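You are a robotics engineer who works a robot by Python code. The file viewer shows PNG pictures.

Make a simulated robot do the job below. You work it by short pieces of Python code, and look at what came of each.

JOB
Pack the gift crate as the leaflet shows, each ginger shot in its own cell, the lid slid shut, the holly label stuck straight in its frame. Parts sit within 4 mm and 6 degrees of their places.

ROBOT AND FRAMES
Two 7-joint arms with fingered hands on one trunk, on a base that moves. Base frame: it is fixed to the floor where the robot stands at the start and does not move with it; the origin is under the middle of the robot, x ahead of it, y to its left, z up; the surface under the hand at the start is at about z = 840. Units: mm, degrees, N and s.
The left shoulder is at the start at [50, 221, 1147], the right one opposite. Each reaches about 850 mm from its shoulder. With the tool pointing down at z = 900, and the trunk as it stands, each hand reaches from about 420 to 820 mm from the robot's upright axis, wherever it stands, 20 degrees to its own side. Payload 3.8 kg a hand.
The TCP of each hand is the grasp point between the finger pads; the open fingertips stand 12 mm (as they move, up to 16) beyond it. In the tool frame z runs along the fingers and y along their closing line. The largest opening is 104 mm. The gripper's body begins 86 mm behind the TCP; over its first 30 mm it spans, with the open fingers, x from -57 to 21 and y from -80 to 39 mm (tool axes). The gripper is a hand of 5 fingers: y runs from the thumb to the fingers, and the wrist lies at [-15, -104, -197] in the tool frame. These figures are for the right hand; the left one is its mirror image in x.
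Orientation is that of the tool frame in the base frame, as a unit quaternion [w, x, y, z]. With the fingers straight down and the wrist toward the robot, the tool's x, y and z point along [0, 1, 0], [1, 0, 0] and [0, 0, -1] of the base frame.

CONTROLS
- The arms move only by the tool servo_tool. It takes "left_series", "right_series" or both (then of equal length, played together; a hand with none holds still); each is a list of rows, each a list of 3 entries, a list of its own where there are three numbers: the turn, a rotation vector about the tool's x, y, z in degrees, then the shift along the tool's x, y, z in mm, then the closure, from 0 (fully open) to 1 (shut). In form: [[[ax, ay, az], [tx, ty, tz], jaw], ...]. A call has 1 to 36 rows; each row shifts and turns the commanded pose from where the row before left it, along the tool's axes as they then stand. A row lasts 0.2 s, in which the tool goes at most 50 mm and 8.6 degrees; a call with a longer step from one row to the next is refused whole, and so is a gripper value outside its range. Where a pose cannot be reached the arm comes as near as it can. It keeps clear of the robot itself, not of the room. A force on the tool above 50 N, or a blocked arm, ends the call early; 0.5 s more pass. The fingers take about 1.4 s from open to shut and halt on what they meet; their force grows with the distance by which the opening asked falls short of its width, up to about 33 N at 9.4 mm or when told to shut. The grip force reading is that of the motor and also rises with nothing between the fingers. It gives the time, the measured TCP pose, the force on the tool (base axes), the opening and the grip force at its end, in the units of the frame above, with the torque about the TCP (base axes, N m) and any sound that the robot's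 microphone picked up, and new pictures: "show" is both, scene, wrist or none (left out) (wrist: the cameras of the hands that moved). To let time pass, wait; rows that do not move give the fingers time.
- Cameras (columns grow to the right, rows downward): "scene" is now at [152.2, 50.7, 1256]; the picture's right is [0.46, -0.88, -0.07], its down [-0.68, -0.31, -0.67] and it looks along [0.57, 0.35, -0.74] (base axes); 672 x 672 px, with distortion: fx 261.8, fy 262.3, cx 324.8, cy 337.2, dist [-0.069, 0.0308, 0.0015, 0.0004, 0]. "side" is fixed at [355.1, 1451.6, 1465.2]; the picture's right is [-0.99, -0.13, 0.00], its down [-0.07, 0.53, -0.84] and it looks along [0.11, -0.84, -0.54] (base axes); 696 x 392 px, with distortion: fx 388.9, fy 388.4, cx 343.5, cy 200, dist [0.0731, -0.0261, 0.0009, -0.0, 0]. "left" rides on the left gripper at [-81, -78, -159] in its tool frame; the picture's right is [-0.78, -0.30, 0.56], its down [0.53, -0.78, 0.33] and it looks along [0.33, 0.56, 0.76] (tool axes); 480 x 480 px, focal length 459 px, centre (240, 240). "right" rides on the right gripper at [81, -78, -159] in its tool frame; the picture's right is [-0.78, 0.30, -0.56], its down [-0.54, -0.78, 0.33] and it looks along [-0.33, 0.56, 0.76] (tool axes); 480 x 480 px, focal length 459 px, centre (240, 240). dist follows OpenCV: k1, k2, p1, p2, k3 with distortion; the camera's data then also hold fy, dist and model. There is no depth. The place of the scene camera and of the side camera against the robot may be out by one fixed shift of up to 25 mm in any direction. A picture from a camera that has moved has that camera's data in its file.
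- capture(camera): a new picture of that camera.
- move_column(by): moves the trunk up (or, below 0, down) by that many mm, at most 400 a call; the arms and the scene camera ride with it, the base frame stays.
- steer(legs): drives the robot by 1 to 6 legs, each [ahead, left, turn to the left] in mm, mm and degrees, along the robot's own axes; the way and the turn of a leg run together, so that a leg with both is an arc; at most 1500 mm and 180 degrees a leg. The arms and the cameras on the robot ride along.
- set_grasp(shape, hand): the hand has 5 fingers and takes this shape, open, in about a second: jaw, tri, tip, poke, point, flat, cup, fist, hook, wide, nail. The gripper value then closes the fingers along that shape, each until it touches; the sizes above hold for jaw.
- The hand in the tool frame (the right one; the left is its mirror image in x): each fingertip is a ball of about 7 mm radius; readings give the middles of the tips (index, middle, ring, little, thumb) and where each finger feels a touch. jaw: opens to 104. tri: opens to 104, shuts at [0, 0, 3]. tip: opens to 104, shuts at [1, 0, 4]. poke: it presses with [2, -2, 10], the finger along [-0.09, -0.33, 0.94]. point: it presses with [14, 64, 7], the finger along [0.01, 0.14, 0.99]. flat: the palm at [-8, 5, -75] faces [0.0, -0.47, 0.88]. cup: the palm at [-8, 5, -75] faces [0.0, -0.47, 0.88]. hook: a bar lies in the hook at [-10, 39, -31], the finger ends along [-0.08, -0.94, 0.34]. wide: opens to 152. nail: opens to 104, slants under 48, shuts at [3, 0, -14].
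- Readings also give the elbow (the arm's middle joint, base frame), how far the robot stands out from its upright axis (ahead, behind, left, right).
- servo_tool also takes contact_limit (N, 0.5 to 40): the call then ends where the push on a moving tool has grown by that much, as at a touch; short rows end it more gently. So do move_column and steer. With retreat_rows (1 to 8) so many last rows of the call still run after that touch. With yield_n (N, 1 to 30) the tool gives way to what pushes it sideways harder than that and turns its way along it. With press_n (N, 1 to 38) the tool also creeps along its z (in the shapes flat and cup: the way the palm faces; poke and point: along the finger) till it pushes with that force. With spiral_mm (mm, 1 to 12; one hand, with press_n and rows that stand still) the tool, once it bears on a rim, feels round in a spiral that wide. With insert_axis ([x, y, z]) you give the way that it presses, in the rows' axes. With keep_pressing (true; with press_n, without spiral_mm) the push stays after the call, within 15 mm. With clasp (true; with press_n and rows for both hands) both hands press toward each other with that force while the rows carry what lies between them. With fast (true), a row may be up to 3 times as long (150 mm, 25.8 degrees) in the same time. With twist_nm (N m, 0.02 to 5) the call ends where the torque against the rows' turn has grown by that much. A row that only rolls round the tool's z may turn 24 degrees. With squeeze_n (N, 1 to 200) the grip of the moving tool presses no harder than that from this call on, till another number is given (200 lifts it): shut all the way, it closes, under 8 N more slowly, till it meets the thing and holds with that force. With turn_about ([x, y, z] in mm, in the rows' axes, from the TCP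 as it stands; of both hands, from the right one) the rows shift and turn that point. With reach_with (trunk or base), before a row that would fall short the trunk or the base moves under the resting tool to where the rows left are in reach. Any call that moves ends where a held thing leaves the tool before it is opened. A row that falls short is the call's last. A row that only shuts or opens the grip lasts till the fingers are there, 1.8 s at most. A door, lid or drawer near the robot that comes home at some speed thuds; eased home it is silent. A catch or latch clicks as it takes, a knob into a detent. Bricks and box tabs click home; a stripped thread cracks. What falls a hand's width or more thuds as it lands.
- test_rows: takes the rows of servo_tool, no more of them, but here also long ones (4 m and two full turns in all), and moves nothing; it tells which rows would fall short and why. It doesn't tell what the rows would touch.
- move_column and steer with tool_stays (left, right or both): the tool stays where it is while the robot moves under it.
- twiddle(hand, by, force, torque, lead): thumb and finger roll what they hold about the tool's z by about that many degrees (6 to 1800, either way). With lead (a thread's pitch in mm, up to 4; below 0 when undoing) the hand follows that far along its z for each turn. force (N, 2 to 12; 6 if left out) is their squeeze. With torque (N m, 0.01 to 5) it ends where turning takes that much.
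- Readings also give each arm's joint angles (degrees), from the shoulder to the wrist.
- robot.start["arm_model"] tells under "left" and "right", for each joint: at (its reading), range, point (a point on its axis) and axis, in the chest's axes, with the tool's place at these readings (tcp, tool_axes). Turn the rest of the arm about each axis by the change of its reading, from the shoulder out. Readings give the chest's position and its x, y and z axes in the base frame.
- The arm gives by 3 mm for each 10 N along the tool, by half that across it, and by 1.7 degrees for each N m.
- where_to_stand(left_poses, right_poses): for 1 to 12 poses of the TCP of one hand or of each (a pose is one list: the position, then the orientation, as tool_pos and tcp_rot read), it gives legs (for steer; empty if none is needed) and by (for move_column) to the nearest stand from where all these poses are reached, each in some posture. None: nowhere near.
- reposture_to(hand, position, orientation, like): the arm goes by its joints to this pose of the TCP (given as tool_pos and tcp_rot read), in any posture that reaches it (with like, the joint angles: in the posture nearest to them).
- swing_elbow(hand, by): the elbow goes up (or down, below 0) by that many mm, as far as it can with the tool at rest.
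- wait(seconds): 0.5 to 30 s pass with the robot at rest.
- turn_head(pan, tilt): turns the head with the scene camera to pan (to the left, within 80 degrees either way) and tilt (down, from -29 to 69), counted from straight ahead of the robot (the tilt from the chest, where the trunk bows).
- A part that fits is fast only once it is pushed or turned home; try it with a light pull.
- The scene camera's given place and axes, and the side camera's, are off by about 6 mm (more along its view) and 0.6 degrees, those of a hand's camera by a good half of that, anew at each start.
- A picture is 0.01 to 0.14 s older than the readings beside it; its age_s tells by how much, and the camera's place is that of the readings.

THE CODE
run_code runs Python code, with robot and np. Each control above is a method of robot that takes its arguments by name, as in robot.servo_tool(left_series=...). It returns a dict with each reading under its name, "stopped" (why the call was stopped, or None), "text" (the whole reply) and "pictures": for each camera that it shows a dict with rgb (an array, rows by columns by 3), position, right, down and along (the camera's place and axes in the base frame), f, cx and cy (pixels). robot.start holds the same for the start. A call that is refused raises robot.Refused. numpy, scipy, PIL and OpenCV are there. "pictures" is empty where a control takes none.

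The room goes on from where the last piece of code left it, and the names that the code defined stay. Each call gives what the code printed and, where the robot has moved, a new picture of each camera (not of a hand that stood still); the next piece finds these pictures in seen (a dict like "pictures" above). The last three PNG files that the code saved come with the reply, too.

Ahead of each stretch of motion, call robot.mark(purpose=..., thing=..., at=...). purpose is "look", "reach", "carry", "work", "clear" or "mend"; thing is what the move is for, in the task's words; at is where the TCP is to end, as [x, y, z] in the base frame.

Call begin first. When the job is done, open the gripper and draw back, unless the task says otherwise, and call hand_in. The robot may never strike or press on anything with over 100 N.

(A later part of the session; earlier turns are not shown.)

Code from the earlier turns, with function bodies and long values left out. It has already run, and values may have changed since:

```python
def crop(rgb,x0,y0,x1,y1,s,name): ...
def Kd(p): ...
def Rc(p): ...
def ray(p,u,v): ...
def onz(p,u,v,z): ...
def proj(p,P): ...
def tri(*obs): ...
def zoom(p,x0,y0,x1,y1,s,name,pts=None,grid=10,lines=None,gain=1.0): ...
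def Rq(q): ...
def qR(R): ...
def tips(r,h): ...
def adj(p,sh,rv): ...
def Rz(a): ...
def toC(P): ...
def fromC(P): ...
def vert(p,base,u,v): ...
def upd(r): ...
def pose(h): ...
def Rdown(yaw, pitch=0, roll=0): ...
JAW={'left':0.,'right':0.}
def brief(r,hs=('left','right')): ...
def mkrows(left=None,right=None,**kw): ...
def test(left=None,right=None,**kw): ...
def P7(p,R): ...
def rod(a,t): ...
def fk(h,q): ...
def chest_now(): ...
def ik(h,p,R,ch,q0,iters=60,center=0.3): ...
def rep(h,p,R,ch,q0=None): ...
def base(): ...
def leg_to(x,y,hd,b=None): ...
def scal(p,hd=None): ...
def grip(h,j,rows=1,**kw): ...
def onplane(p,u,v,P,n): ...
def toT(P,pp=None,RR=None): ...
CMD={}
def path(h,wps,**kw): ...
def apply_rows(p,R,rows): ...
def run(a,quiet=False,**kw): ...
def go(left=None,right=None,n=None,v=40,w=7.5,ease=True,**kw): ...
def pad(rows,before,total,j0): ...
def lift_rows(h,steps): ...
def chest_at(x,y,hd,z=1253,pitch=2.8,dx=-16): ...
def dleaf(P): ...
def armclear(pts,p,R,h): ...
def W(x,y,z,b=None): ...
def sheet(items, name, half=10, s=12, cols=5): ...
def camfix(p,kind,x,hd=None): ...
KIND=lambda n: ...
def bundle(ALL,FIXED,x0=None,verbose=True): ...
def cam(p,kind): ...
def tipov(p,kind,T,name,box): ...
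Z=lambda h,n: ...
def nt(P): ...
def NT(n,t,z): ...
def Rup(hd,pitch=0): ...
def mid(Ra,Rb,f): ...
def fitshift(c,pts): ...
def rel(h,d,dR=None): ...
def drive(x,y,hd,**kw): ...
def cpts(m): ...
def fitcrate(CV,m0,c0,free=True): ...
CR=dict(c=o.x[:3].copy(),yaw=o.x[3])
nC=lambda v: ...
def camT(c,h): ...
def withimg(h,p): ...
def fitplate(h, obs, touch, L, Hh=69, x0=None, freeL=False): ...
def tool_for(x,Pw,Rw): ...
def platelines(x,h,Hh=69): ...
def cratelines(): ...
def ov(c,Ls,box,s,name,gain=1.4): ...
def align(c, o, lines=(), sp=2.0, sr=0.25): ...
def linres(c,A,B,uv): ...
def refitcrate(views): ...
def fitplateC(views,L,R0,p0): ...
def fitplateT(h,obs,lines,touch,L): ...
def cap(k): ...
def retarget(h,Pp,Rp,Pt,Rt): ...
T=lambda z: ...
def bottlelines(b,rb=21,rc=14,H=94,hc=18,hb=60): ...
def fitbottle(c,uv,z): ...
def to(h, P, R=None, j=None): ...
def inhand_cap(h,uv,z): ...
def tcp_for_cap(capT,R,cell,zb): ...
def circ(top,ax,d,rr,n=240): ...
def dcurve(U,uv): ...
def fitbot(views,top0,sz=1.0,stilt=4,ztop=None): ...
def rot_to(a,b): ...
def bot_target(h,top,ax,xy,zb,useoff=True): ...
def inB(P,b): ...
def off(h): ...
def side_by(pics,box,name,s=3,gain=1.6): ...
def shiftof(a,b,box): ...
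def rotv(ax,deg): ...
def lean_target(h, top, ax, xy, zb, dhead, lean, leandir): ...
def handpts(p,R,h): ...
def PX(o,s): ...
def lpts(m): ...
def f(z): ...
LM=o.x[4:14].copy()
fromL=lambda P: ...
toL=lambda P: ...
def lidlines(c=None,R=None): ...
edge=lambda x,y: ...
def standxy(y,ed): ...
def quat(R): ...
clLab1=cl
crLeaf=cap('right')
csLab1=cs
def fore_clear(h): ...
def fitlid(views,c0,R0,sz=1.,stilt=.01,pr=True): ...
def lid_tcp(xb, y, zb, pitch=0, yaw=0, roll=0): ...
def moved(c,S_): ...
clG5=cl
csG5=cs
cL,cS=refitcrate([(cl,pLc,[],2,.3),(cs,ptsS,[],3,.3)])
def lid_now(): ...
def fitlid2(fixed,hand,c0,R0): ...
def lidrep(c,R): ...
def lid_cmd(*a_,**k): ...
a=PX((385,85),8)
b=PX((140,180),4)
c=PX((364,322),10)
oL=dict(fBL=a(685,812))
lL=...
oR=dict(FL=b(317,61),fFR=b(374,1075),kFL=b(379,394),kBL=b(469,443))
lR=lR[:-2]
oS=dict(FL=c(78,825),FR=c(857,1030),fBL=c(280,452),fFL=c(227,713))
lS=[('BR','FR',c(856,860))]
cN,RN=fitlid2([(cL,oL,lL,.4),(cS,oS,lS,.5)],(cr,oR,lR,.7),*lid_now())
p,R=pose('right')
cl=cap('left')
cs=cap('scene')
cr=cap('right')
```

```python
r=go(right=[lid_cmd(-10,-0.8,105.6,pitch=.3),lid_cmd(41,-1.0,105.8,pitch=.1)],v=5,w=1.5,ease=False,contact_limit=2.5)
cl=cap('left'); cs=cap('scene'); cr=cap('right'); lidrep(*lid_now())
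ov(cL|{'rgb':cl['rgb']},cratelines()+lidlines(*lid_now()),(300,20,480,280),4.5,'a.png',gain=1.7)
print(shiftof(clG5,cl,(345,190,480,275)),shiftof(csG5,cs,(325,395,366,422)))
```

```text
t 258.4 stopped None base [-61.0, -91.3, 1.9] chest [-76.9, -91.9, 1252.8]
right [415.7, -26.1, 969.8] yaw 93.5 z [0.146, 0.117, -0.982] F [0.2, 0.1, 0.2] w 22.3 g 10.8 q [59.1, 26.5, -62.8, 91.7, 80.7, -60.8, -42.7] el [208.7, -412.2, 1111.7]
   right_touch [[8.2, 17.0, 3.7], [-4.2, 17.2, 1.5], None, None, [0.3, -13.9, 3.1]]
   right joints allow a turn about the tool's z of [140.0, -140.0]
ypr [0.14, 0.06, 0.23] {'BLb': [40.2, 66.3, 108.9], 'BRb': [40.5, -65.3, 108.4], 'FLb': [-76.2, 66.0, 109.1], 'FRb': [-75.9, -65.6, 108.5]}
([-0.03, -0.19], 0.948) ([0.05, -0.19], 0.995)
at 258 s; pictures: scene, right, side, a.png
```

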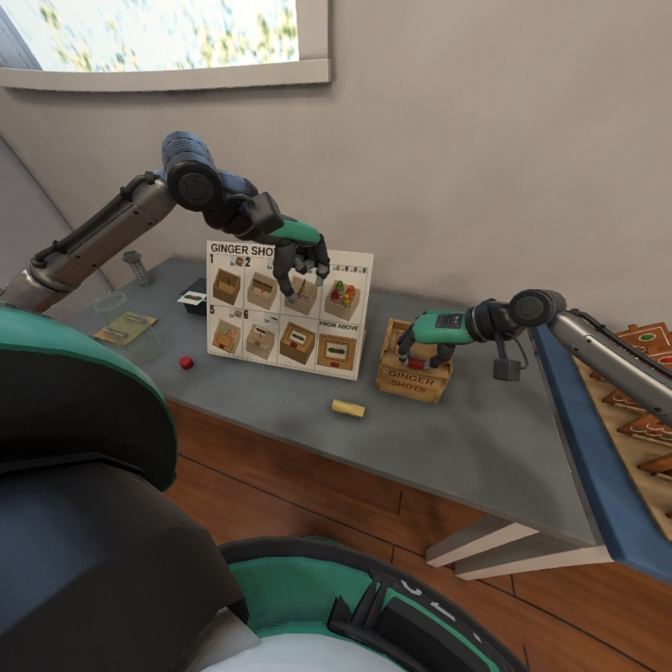

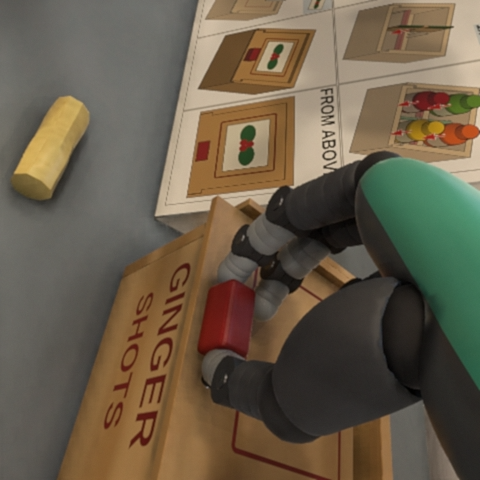

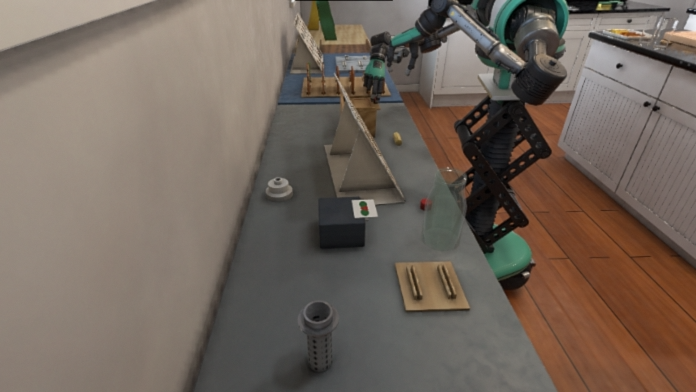

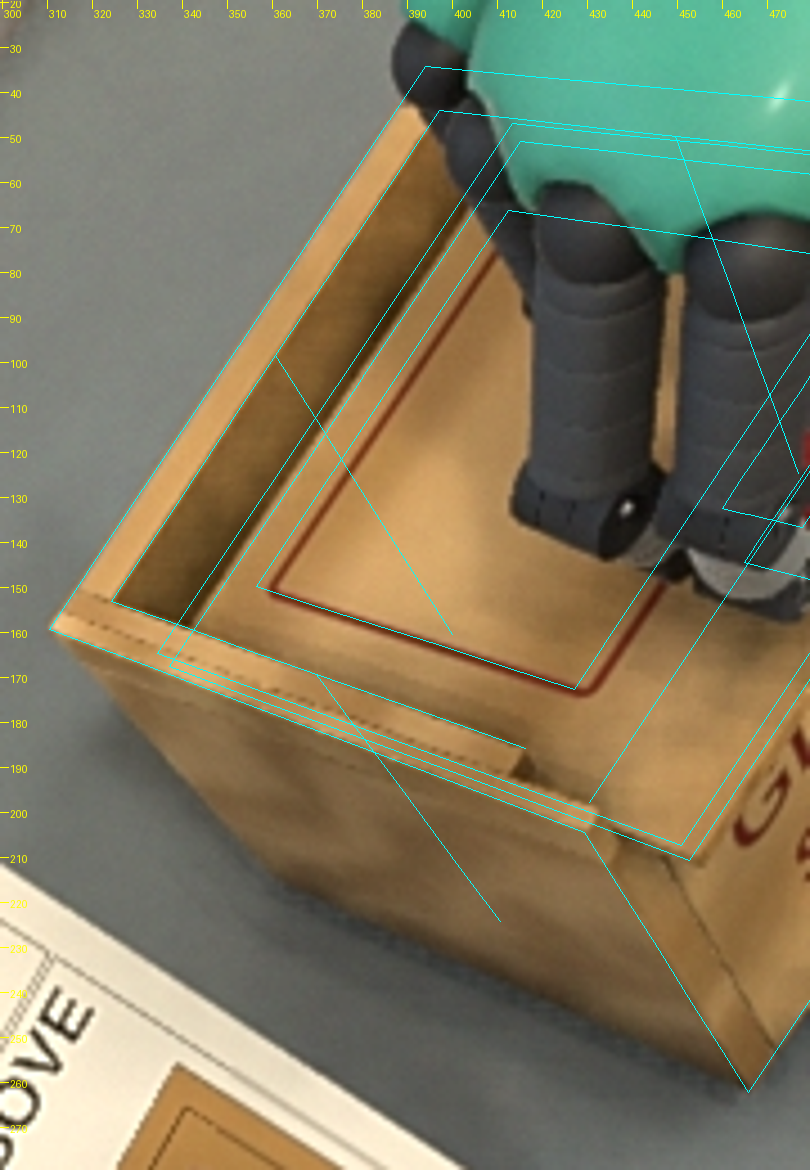

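```python
r=go(right=[rel('right',Rz(CR['yaw'])@np.array([16.5,0,0]))+(JAW['right'],)],v=1.8,ease=False,contact_limit=2.5)
cl=cap('left'); cs=cap('scene'); cr=cap('right'); lidrep(*lid_now())
home=(fromC([53.3-LM[1]/2,0,105.7+LM[2]]),Rz(CR['yaw']))
ov(cL|{'rgb':cl['rgb']},cratelines()+lidlines(*home),(300,20,480,280),4.5,'a.png',gain=1.7); zoom(cr,100,180,420,480,3.5,'b.png',gain=1.8)
print(shiftof(clG5,cl,(345,200,480,275)),shiftof(csG5,cs,(325,395,366,422)),r['text'][:300])
```

```text
t 260.7 stopped stopped in row 9 (right hand): the force on the tool changed by as much as was asked; the commanded pose now lies on the row's line, as far along as the tool got base [-61.0, -91.3, 1.9] chest [-77.1, -91.9, 1252.8]
right [425.1, -25.6, 968.5] yaw 93.5 z [0.148, 0.117, -0.982] F [1.3, -0.1, 0.2] w 22.3 g 10.9 q [59.7, 25.0, -62.5, 88.4, 81.4, -61.1, -44.6] el [211.6, -401.5, 1111.9]
   right_touch [[9.1, 17.3, 4.0], [-3.7, 17.3, 0.5], None, None, [1.4, -13.7, 2.3]]
   right joints allow a turn about the tool's z of [140.0, -130.0]
   stopped in row 9 (right hand) the force on the tool changed by as much as was asked; the commanded pose now lies on the row's line, as far along as the tool got
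ypr [0.13, -0.05, 0.21] {'BLb': [49.6, 65.0, 107.8], 'BRb': [49.9, -66.6, 107.3], 'FLb': [-66.9, 64.8, 107.7], 'FRb': [-66.6, -66.8, 107.2]}
([-0.18, -0.23], 0.99) ([0.07, -0.2], 0.995) time_s: 260.7
left_tool_pos: [332.1, 170.8, 1128.8]
left_tcp_rot: [0.034, 0.812, 0.582, 0.026]
left_wrist_force: [0.2, 0.8, -0.1]
left_moment: [0.02, -0.04, 0.01]
left_width: 40.9
left_grasp_force: 0.0
left_shape: tip
left_fingertips: [[0.9, 27.6, 4.0], [9.0, -4.1, -47.2], [25.1, -6.6, -56.5], [36.0
at 261 s; pictures: scene, right, side, a.png, b.png
```

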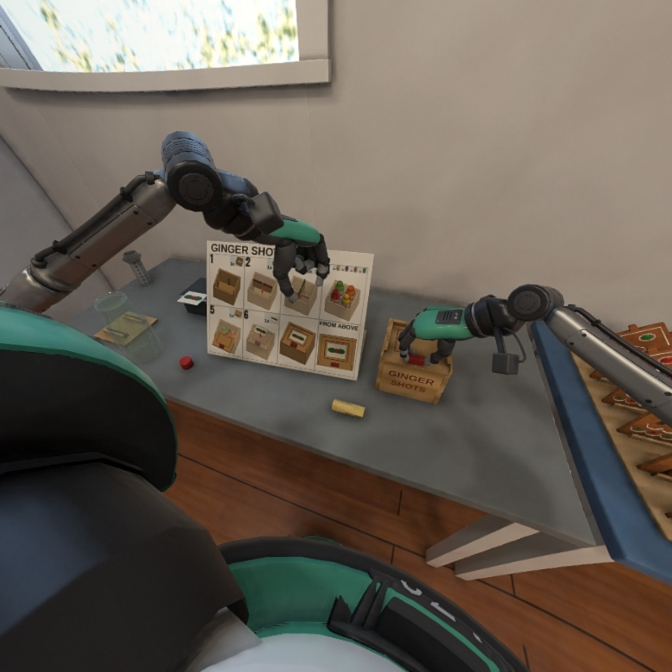

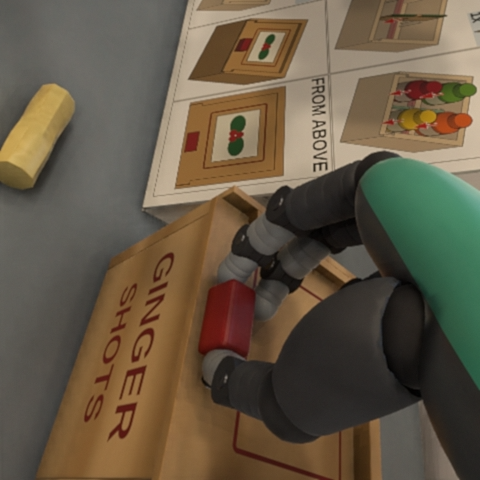

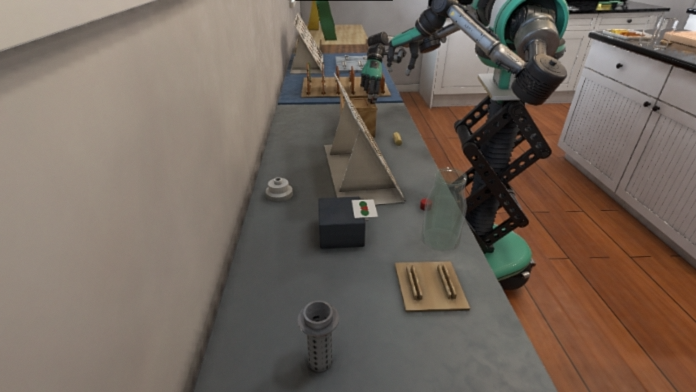

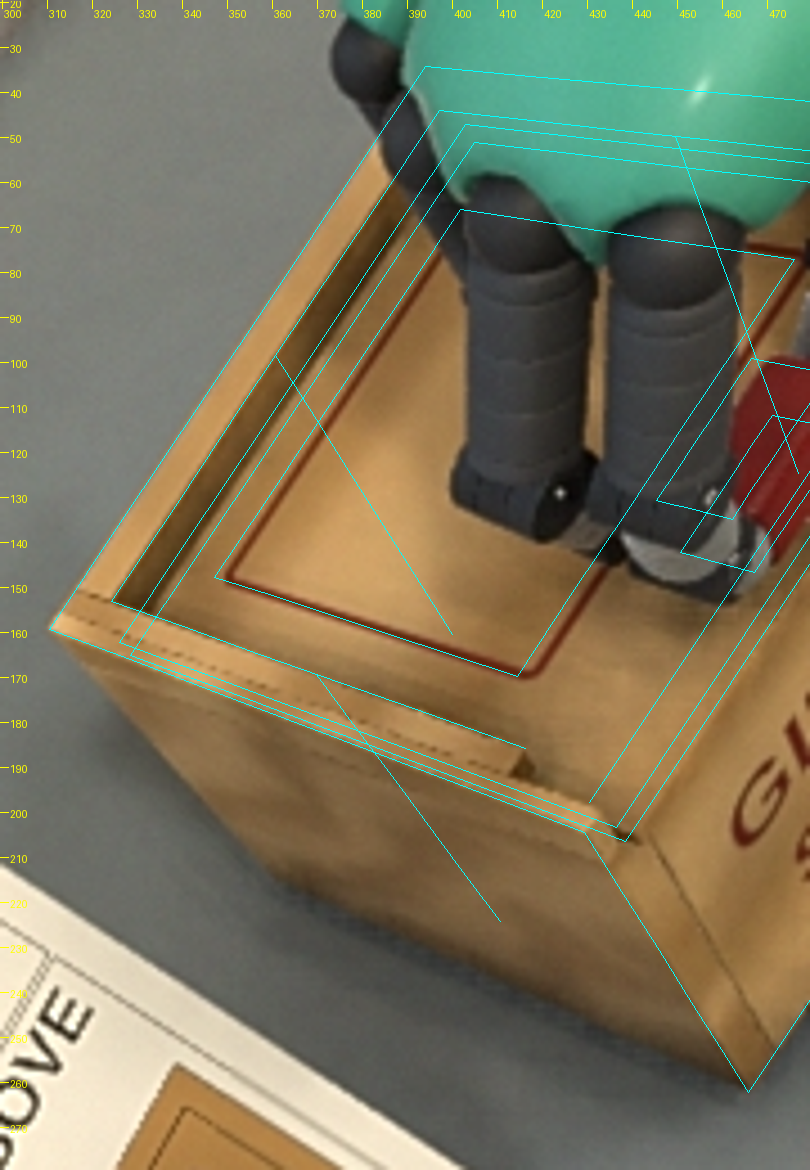

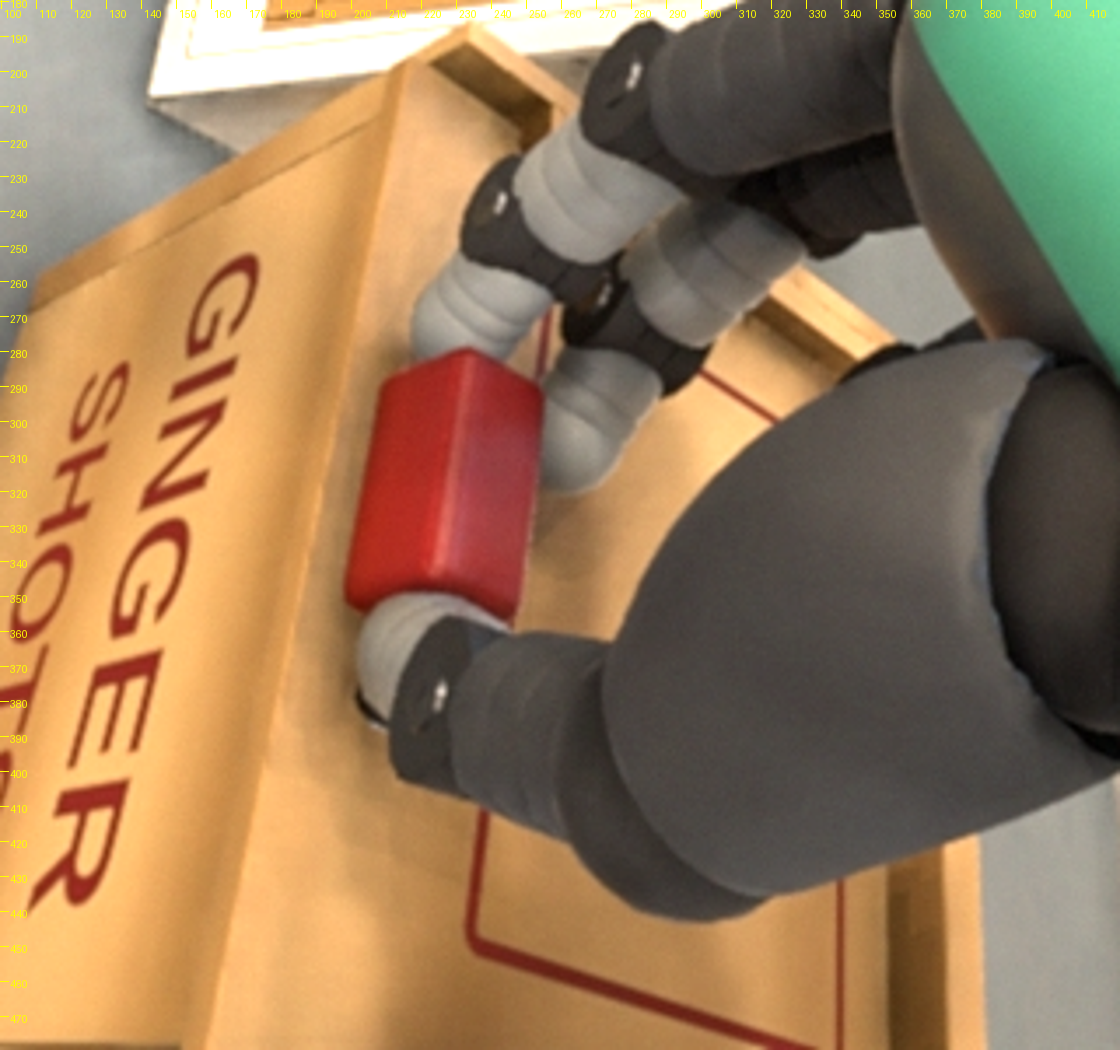

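```python
a=PX((300,20),4.5)
def lidx(c_,o,z=105.7): return {k:(toC(onz(c_,*uv,841.1+z+LM[2]))-np.array(lpts(LM)[k]))[:2]+[LM[1]/2,0] for k,uv in o.items()}
print(lidx(cL,dict(fBL=a(228,577),fFL=a(531,677))))
P0=pose('right')
r=go(right=[rel('right',Rz(CR['yaw'])@np.array([4.2,0,0]))+(JAW['right'],)],v=1.1,ease=False)
cl=cap('left'); cs=cap('scene'); cr=cap('right'); lidrep(*lid_now())
ov(cL|{'rgb':cl['rgb']},cratelines()+lidlines(*home),(300,20,480,280),4.5,'a.png',gain=1.7); zoom(cr,100,180,420,480,3.5,'b.png',gain=1.8)
print(shiftof(clG5,cl,(345,200,480,275)),shiftof(csG5,cs,(325,395,366,422)))
```

```text
{'fBL': array([50.3, -0.9]), 'fFL': array([50.7, -0.6])}
t 261.8 stopped None base [-61.0, -91.3, 1.9] chest [-77.5, -91.9, 1252.8]
right [430.4, -23.9, 968.7] yaw 93.6 z [0.146, 0.118, -0.982] F [-1.6, -0.1, 1.0] w 22.3 g 10.7 q [60.0, 24.4, -62.4, 87.1, 81.9, -61.4, -45.5] el [211.2, -399.6, 1113.2]
   right_touch [[9.0, 16.4, 3.7], [-3.2, 17.5, 0.7], None, None, [0.5, -13.1, 2.6]]
   right joints allow a turn about the tool's z of [140.0, -130.0]
ypr [0.25, 0.06, 0.22] {'BLb': [54.9, 66.0, 107.8], 'BRb': [55.5, -65.6, 107.3], 'FLb': [-61.5, 65.4, 107.9], 'FRb': [-60.9, -66.2, 107.4]}
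([-0.43, -0.35], 0.99) ([0.12, -0.27], 0.995)
at 262 s; pictures: scene, right, side, a.png, b.png
```

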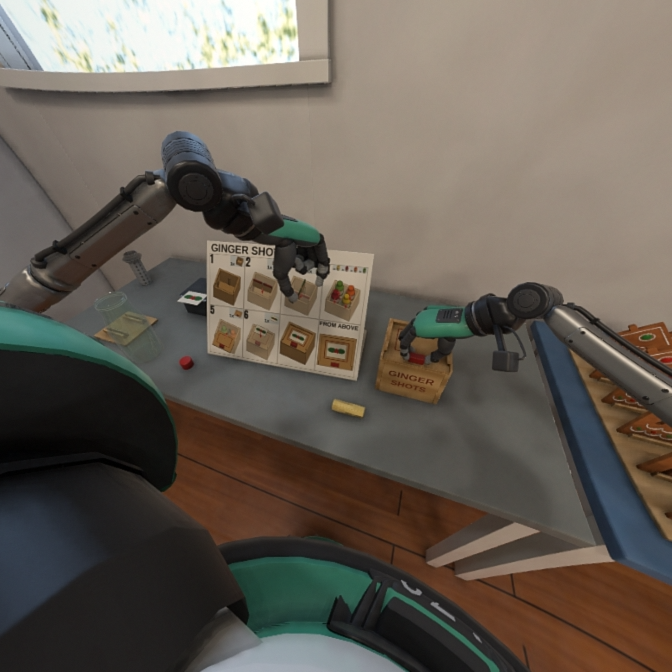

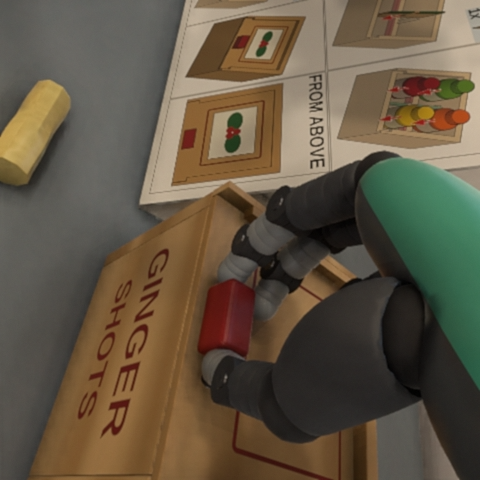

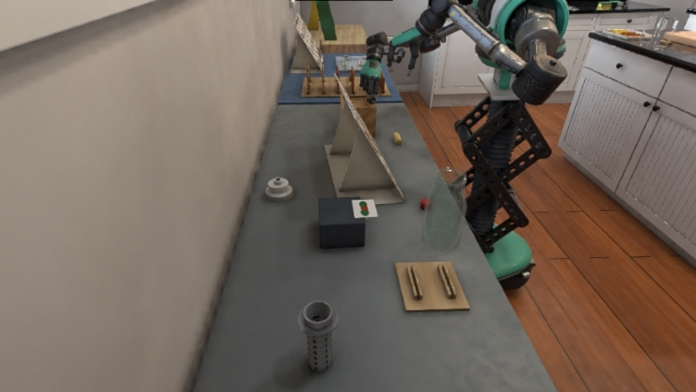

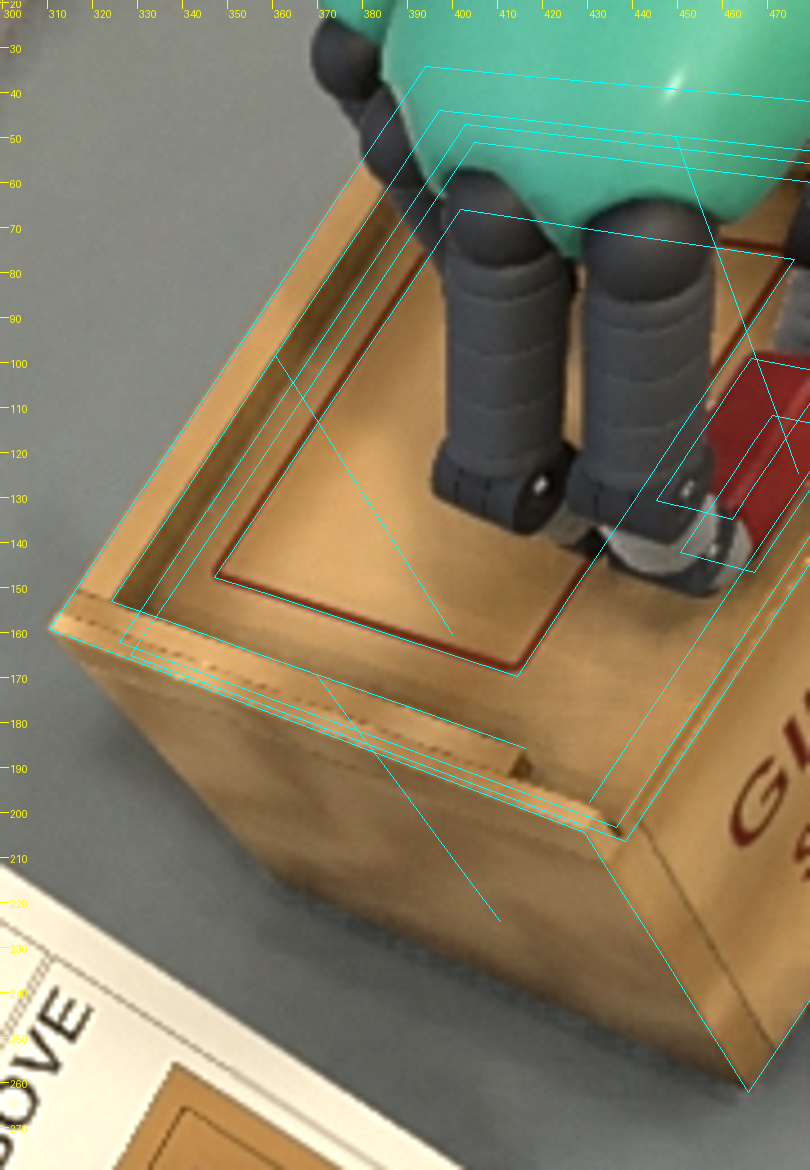

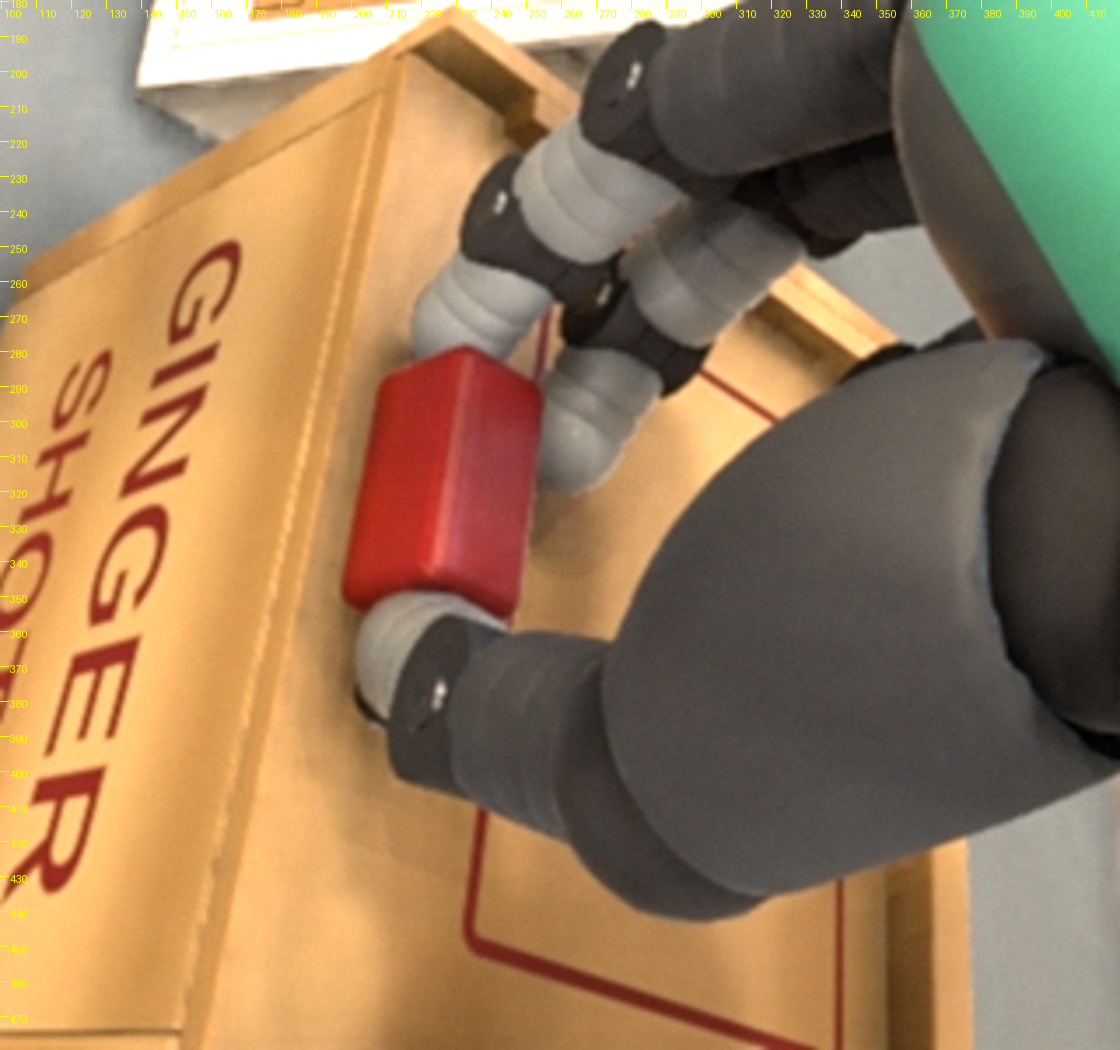

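```python
p,R=CMD['right']
robot.mark(purpose='clear',thing='lid',at=(p+[-10,0,60]).tolist())
grip('right',0.58)
r=go(right=[(p+[0,0,22],R,.58),(p+[-10,0,60],R,.58)],v=16)
cl=cap('left'); cs=cap('scene'); cr=cap('right'); crShut=cr
ov(cL|{'rgb':cl['rgb']},cratelines()+lidlines(*home),(300,20,480,280),4.5,'a.png',gain=1.7); ov(cr,cratelines()+lidlines(*home),(60,200,400,480),3.5,'b.png',gain=1.6)
zoom(clLab1,230,225,420,410,6,'c.png',gain=2.0)
```

```text
t 263.3 stopped None base [-61.0, -91.3, 1.9] chest [-77.4, -91.7, 1252.8]
right [430.8, -23.4, 968.8] yaw 93.6 z [0.148, 0.118, -0.982] F [-0.4, 0.4, 3.4] w 46.7 g 0.1 q [60.0, 24.4, -62.4, 87.2, 81.7, -61.3, -45.4] el [212.5, -402.9, 1112.1]
   left_mean force [0.04, 0.11, -0.19]
   right_mean force [-0.59, 0.64, 2.1]
   right_touch [None, None, None, None, [3.9, -35.7, 10.7]]
   right joints allow a turn about the tool's z of [140.0, -130.0]
[[8.5, 29.5, 4.3], [-9.0, 28.9, 3.9], [-24.7, -6.2, -57.2], [-37.2, -8.6, -62.6], [-0.4, -32.6, 1.9]]
t 264.6 stopped None base [-61.0, -91.3, 1.9] chest [-77.1, -91.9, 1252.8]
right [420.7, -23.1, 1027.6] yaw 93.3 z [0.149, 0.111, -0.983] F [-0.6, 0.7, 0.2] w 43.8 g 0.1 q [64.3, 25.2, -59.9, 92.2, 82.6, -66.6, -39.1] el [220.2, -404.8, 1134.7]
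   right joints allow a turn about the tool's z of [190.0, -140.0]
at 265 s; pictures: scene, right, side, a.png, b.png, c.png
```

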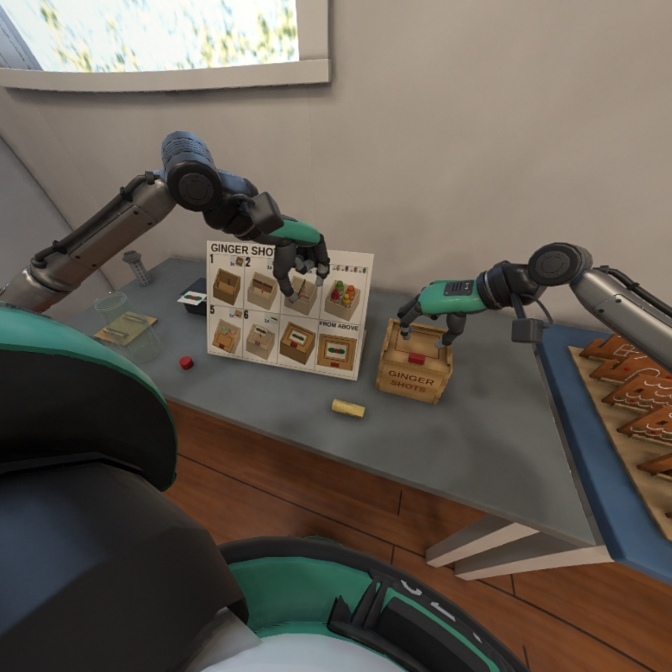

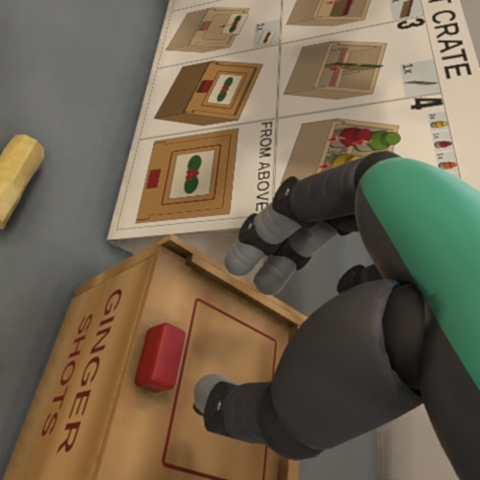

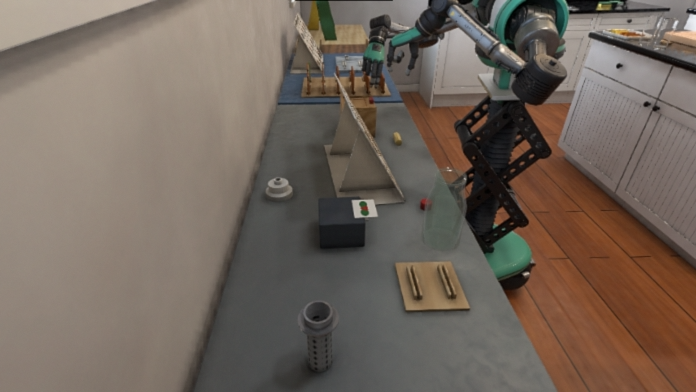

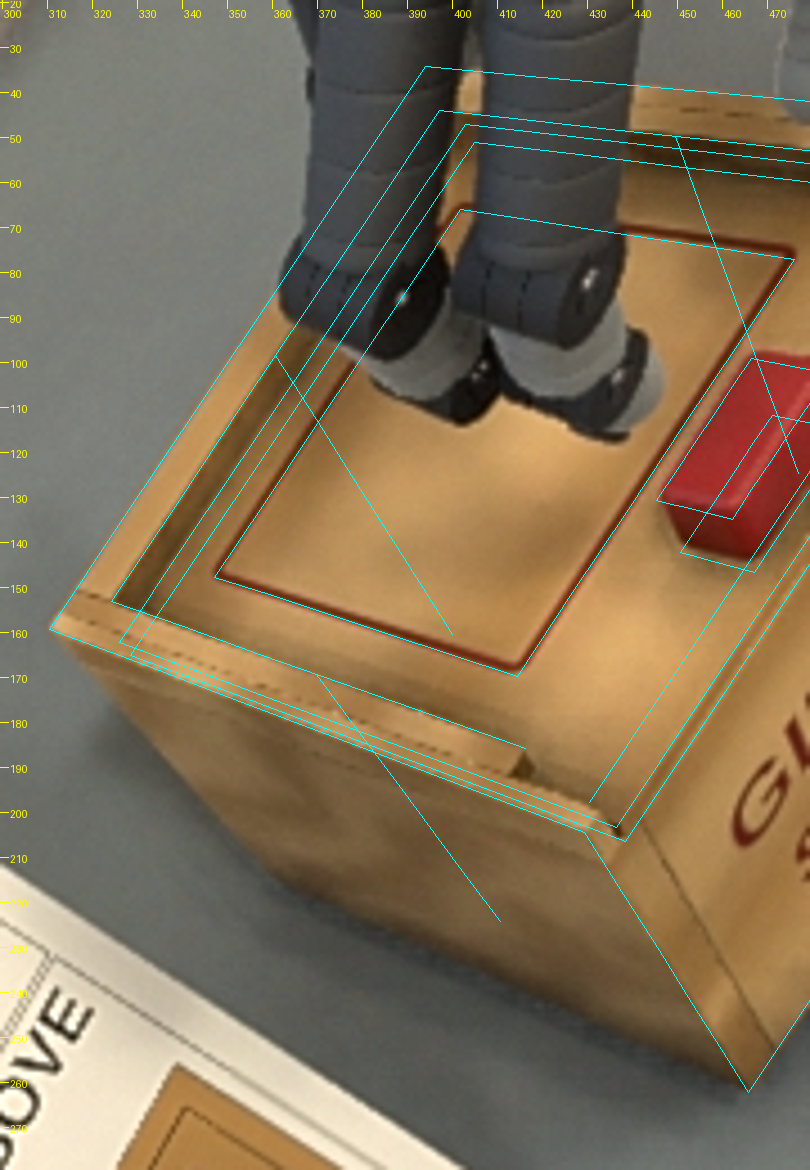

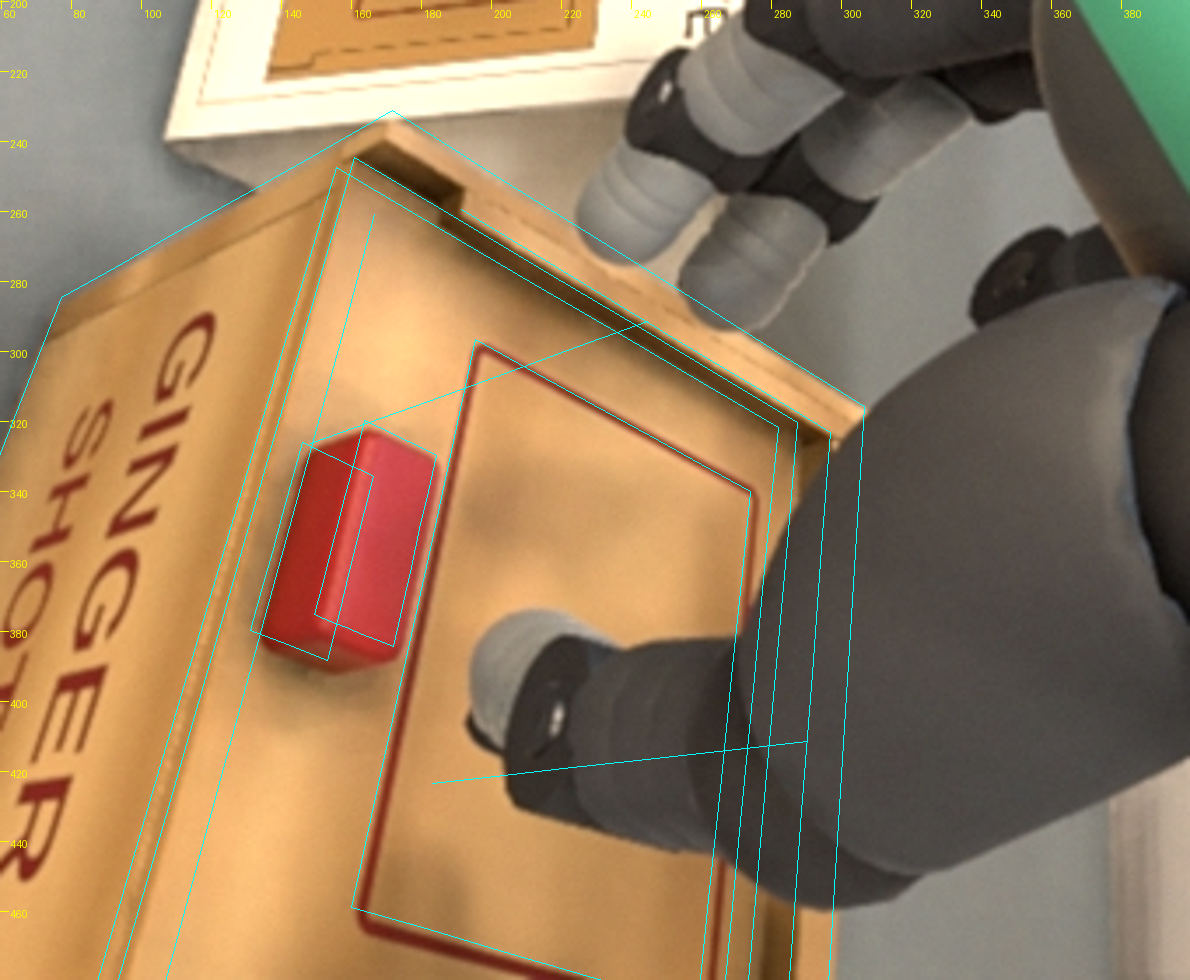

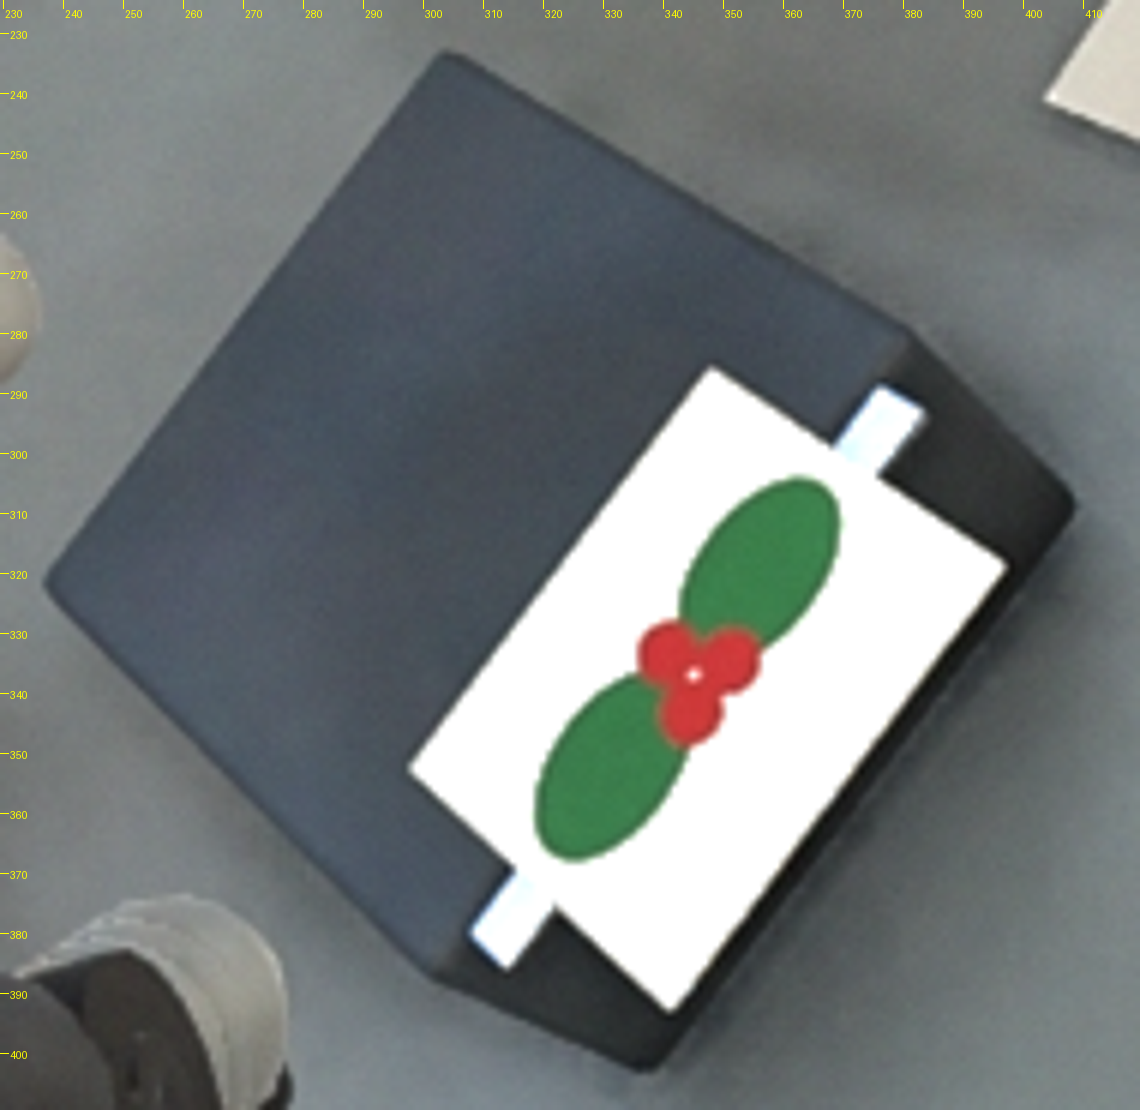

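```python
zoom(crLeaf,115,265,255,395,7,'a.png',gain=1.3)
a=PX((230,225),6)
LB=dict(BR=a(711,365),FR=a(1008,566),FL=a(669,1012),BL=a(408,768))
for k,uv in LB.items(): print(k,onz(clLab1,*uv,917))
for k,uv in dict(barRf=a(926,413),barRb=a(882,384),barLf=a(507,968),barLb=a(470,931),boxFR=a(912,328),boxFL=a(428,975),boxBR=a(448,48),boxBL=a(42,583)).items(): print(k,onz(clLab1,*uv,916))
zoom(csLab1,300,305,370,365,14,'b.png',gain=1.3,grid=5); zoom(cap('side'),312,190,388,252,14,'c.png',gain=1.3,grid=5)
```

```text
BR [433.7 621.  917. ]
FR [377.7 609.7 917. ]
FL [362.6 684.9 917. ]
BL [418.1 696.1 917. ]
barRf [403.8 603.1 916. ]
barRb [412.1 604.6 916. ]
barLf [383.8 700.8 916. ]
barLb [391.9 702.4 916. ]
boxFR [415.5 595.9 916. ]
boxFL [391.2 711.4 916. ]
boxBR [518.2 617.5 916. ]
boxBL [495.1 732.3 916. ]
at 265 s; pictures: a.png, b.png, c.png
```

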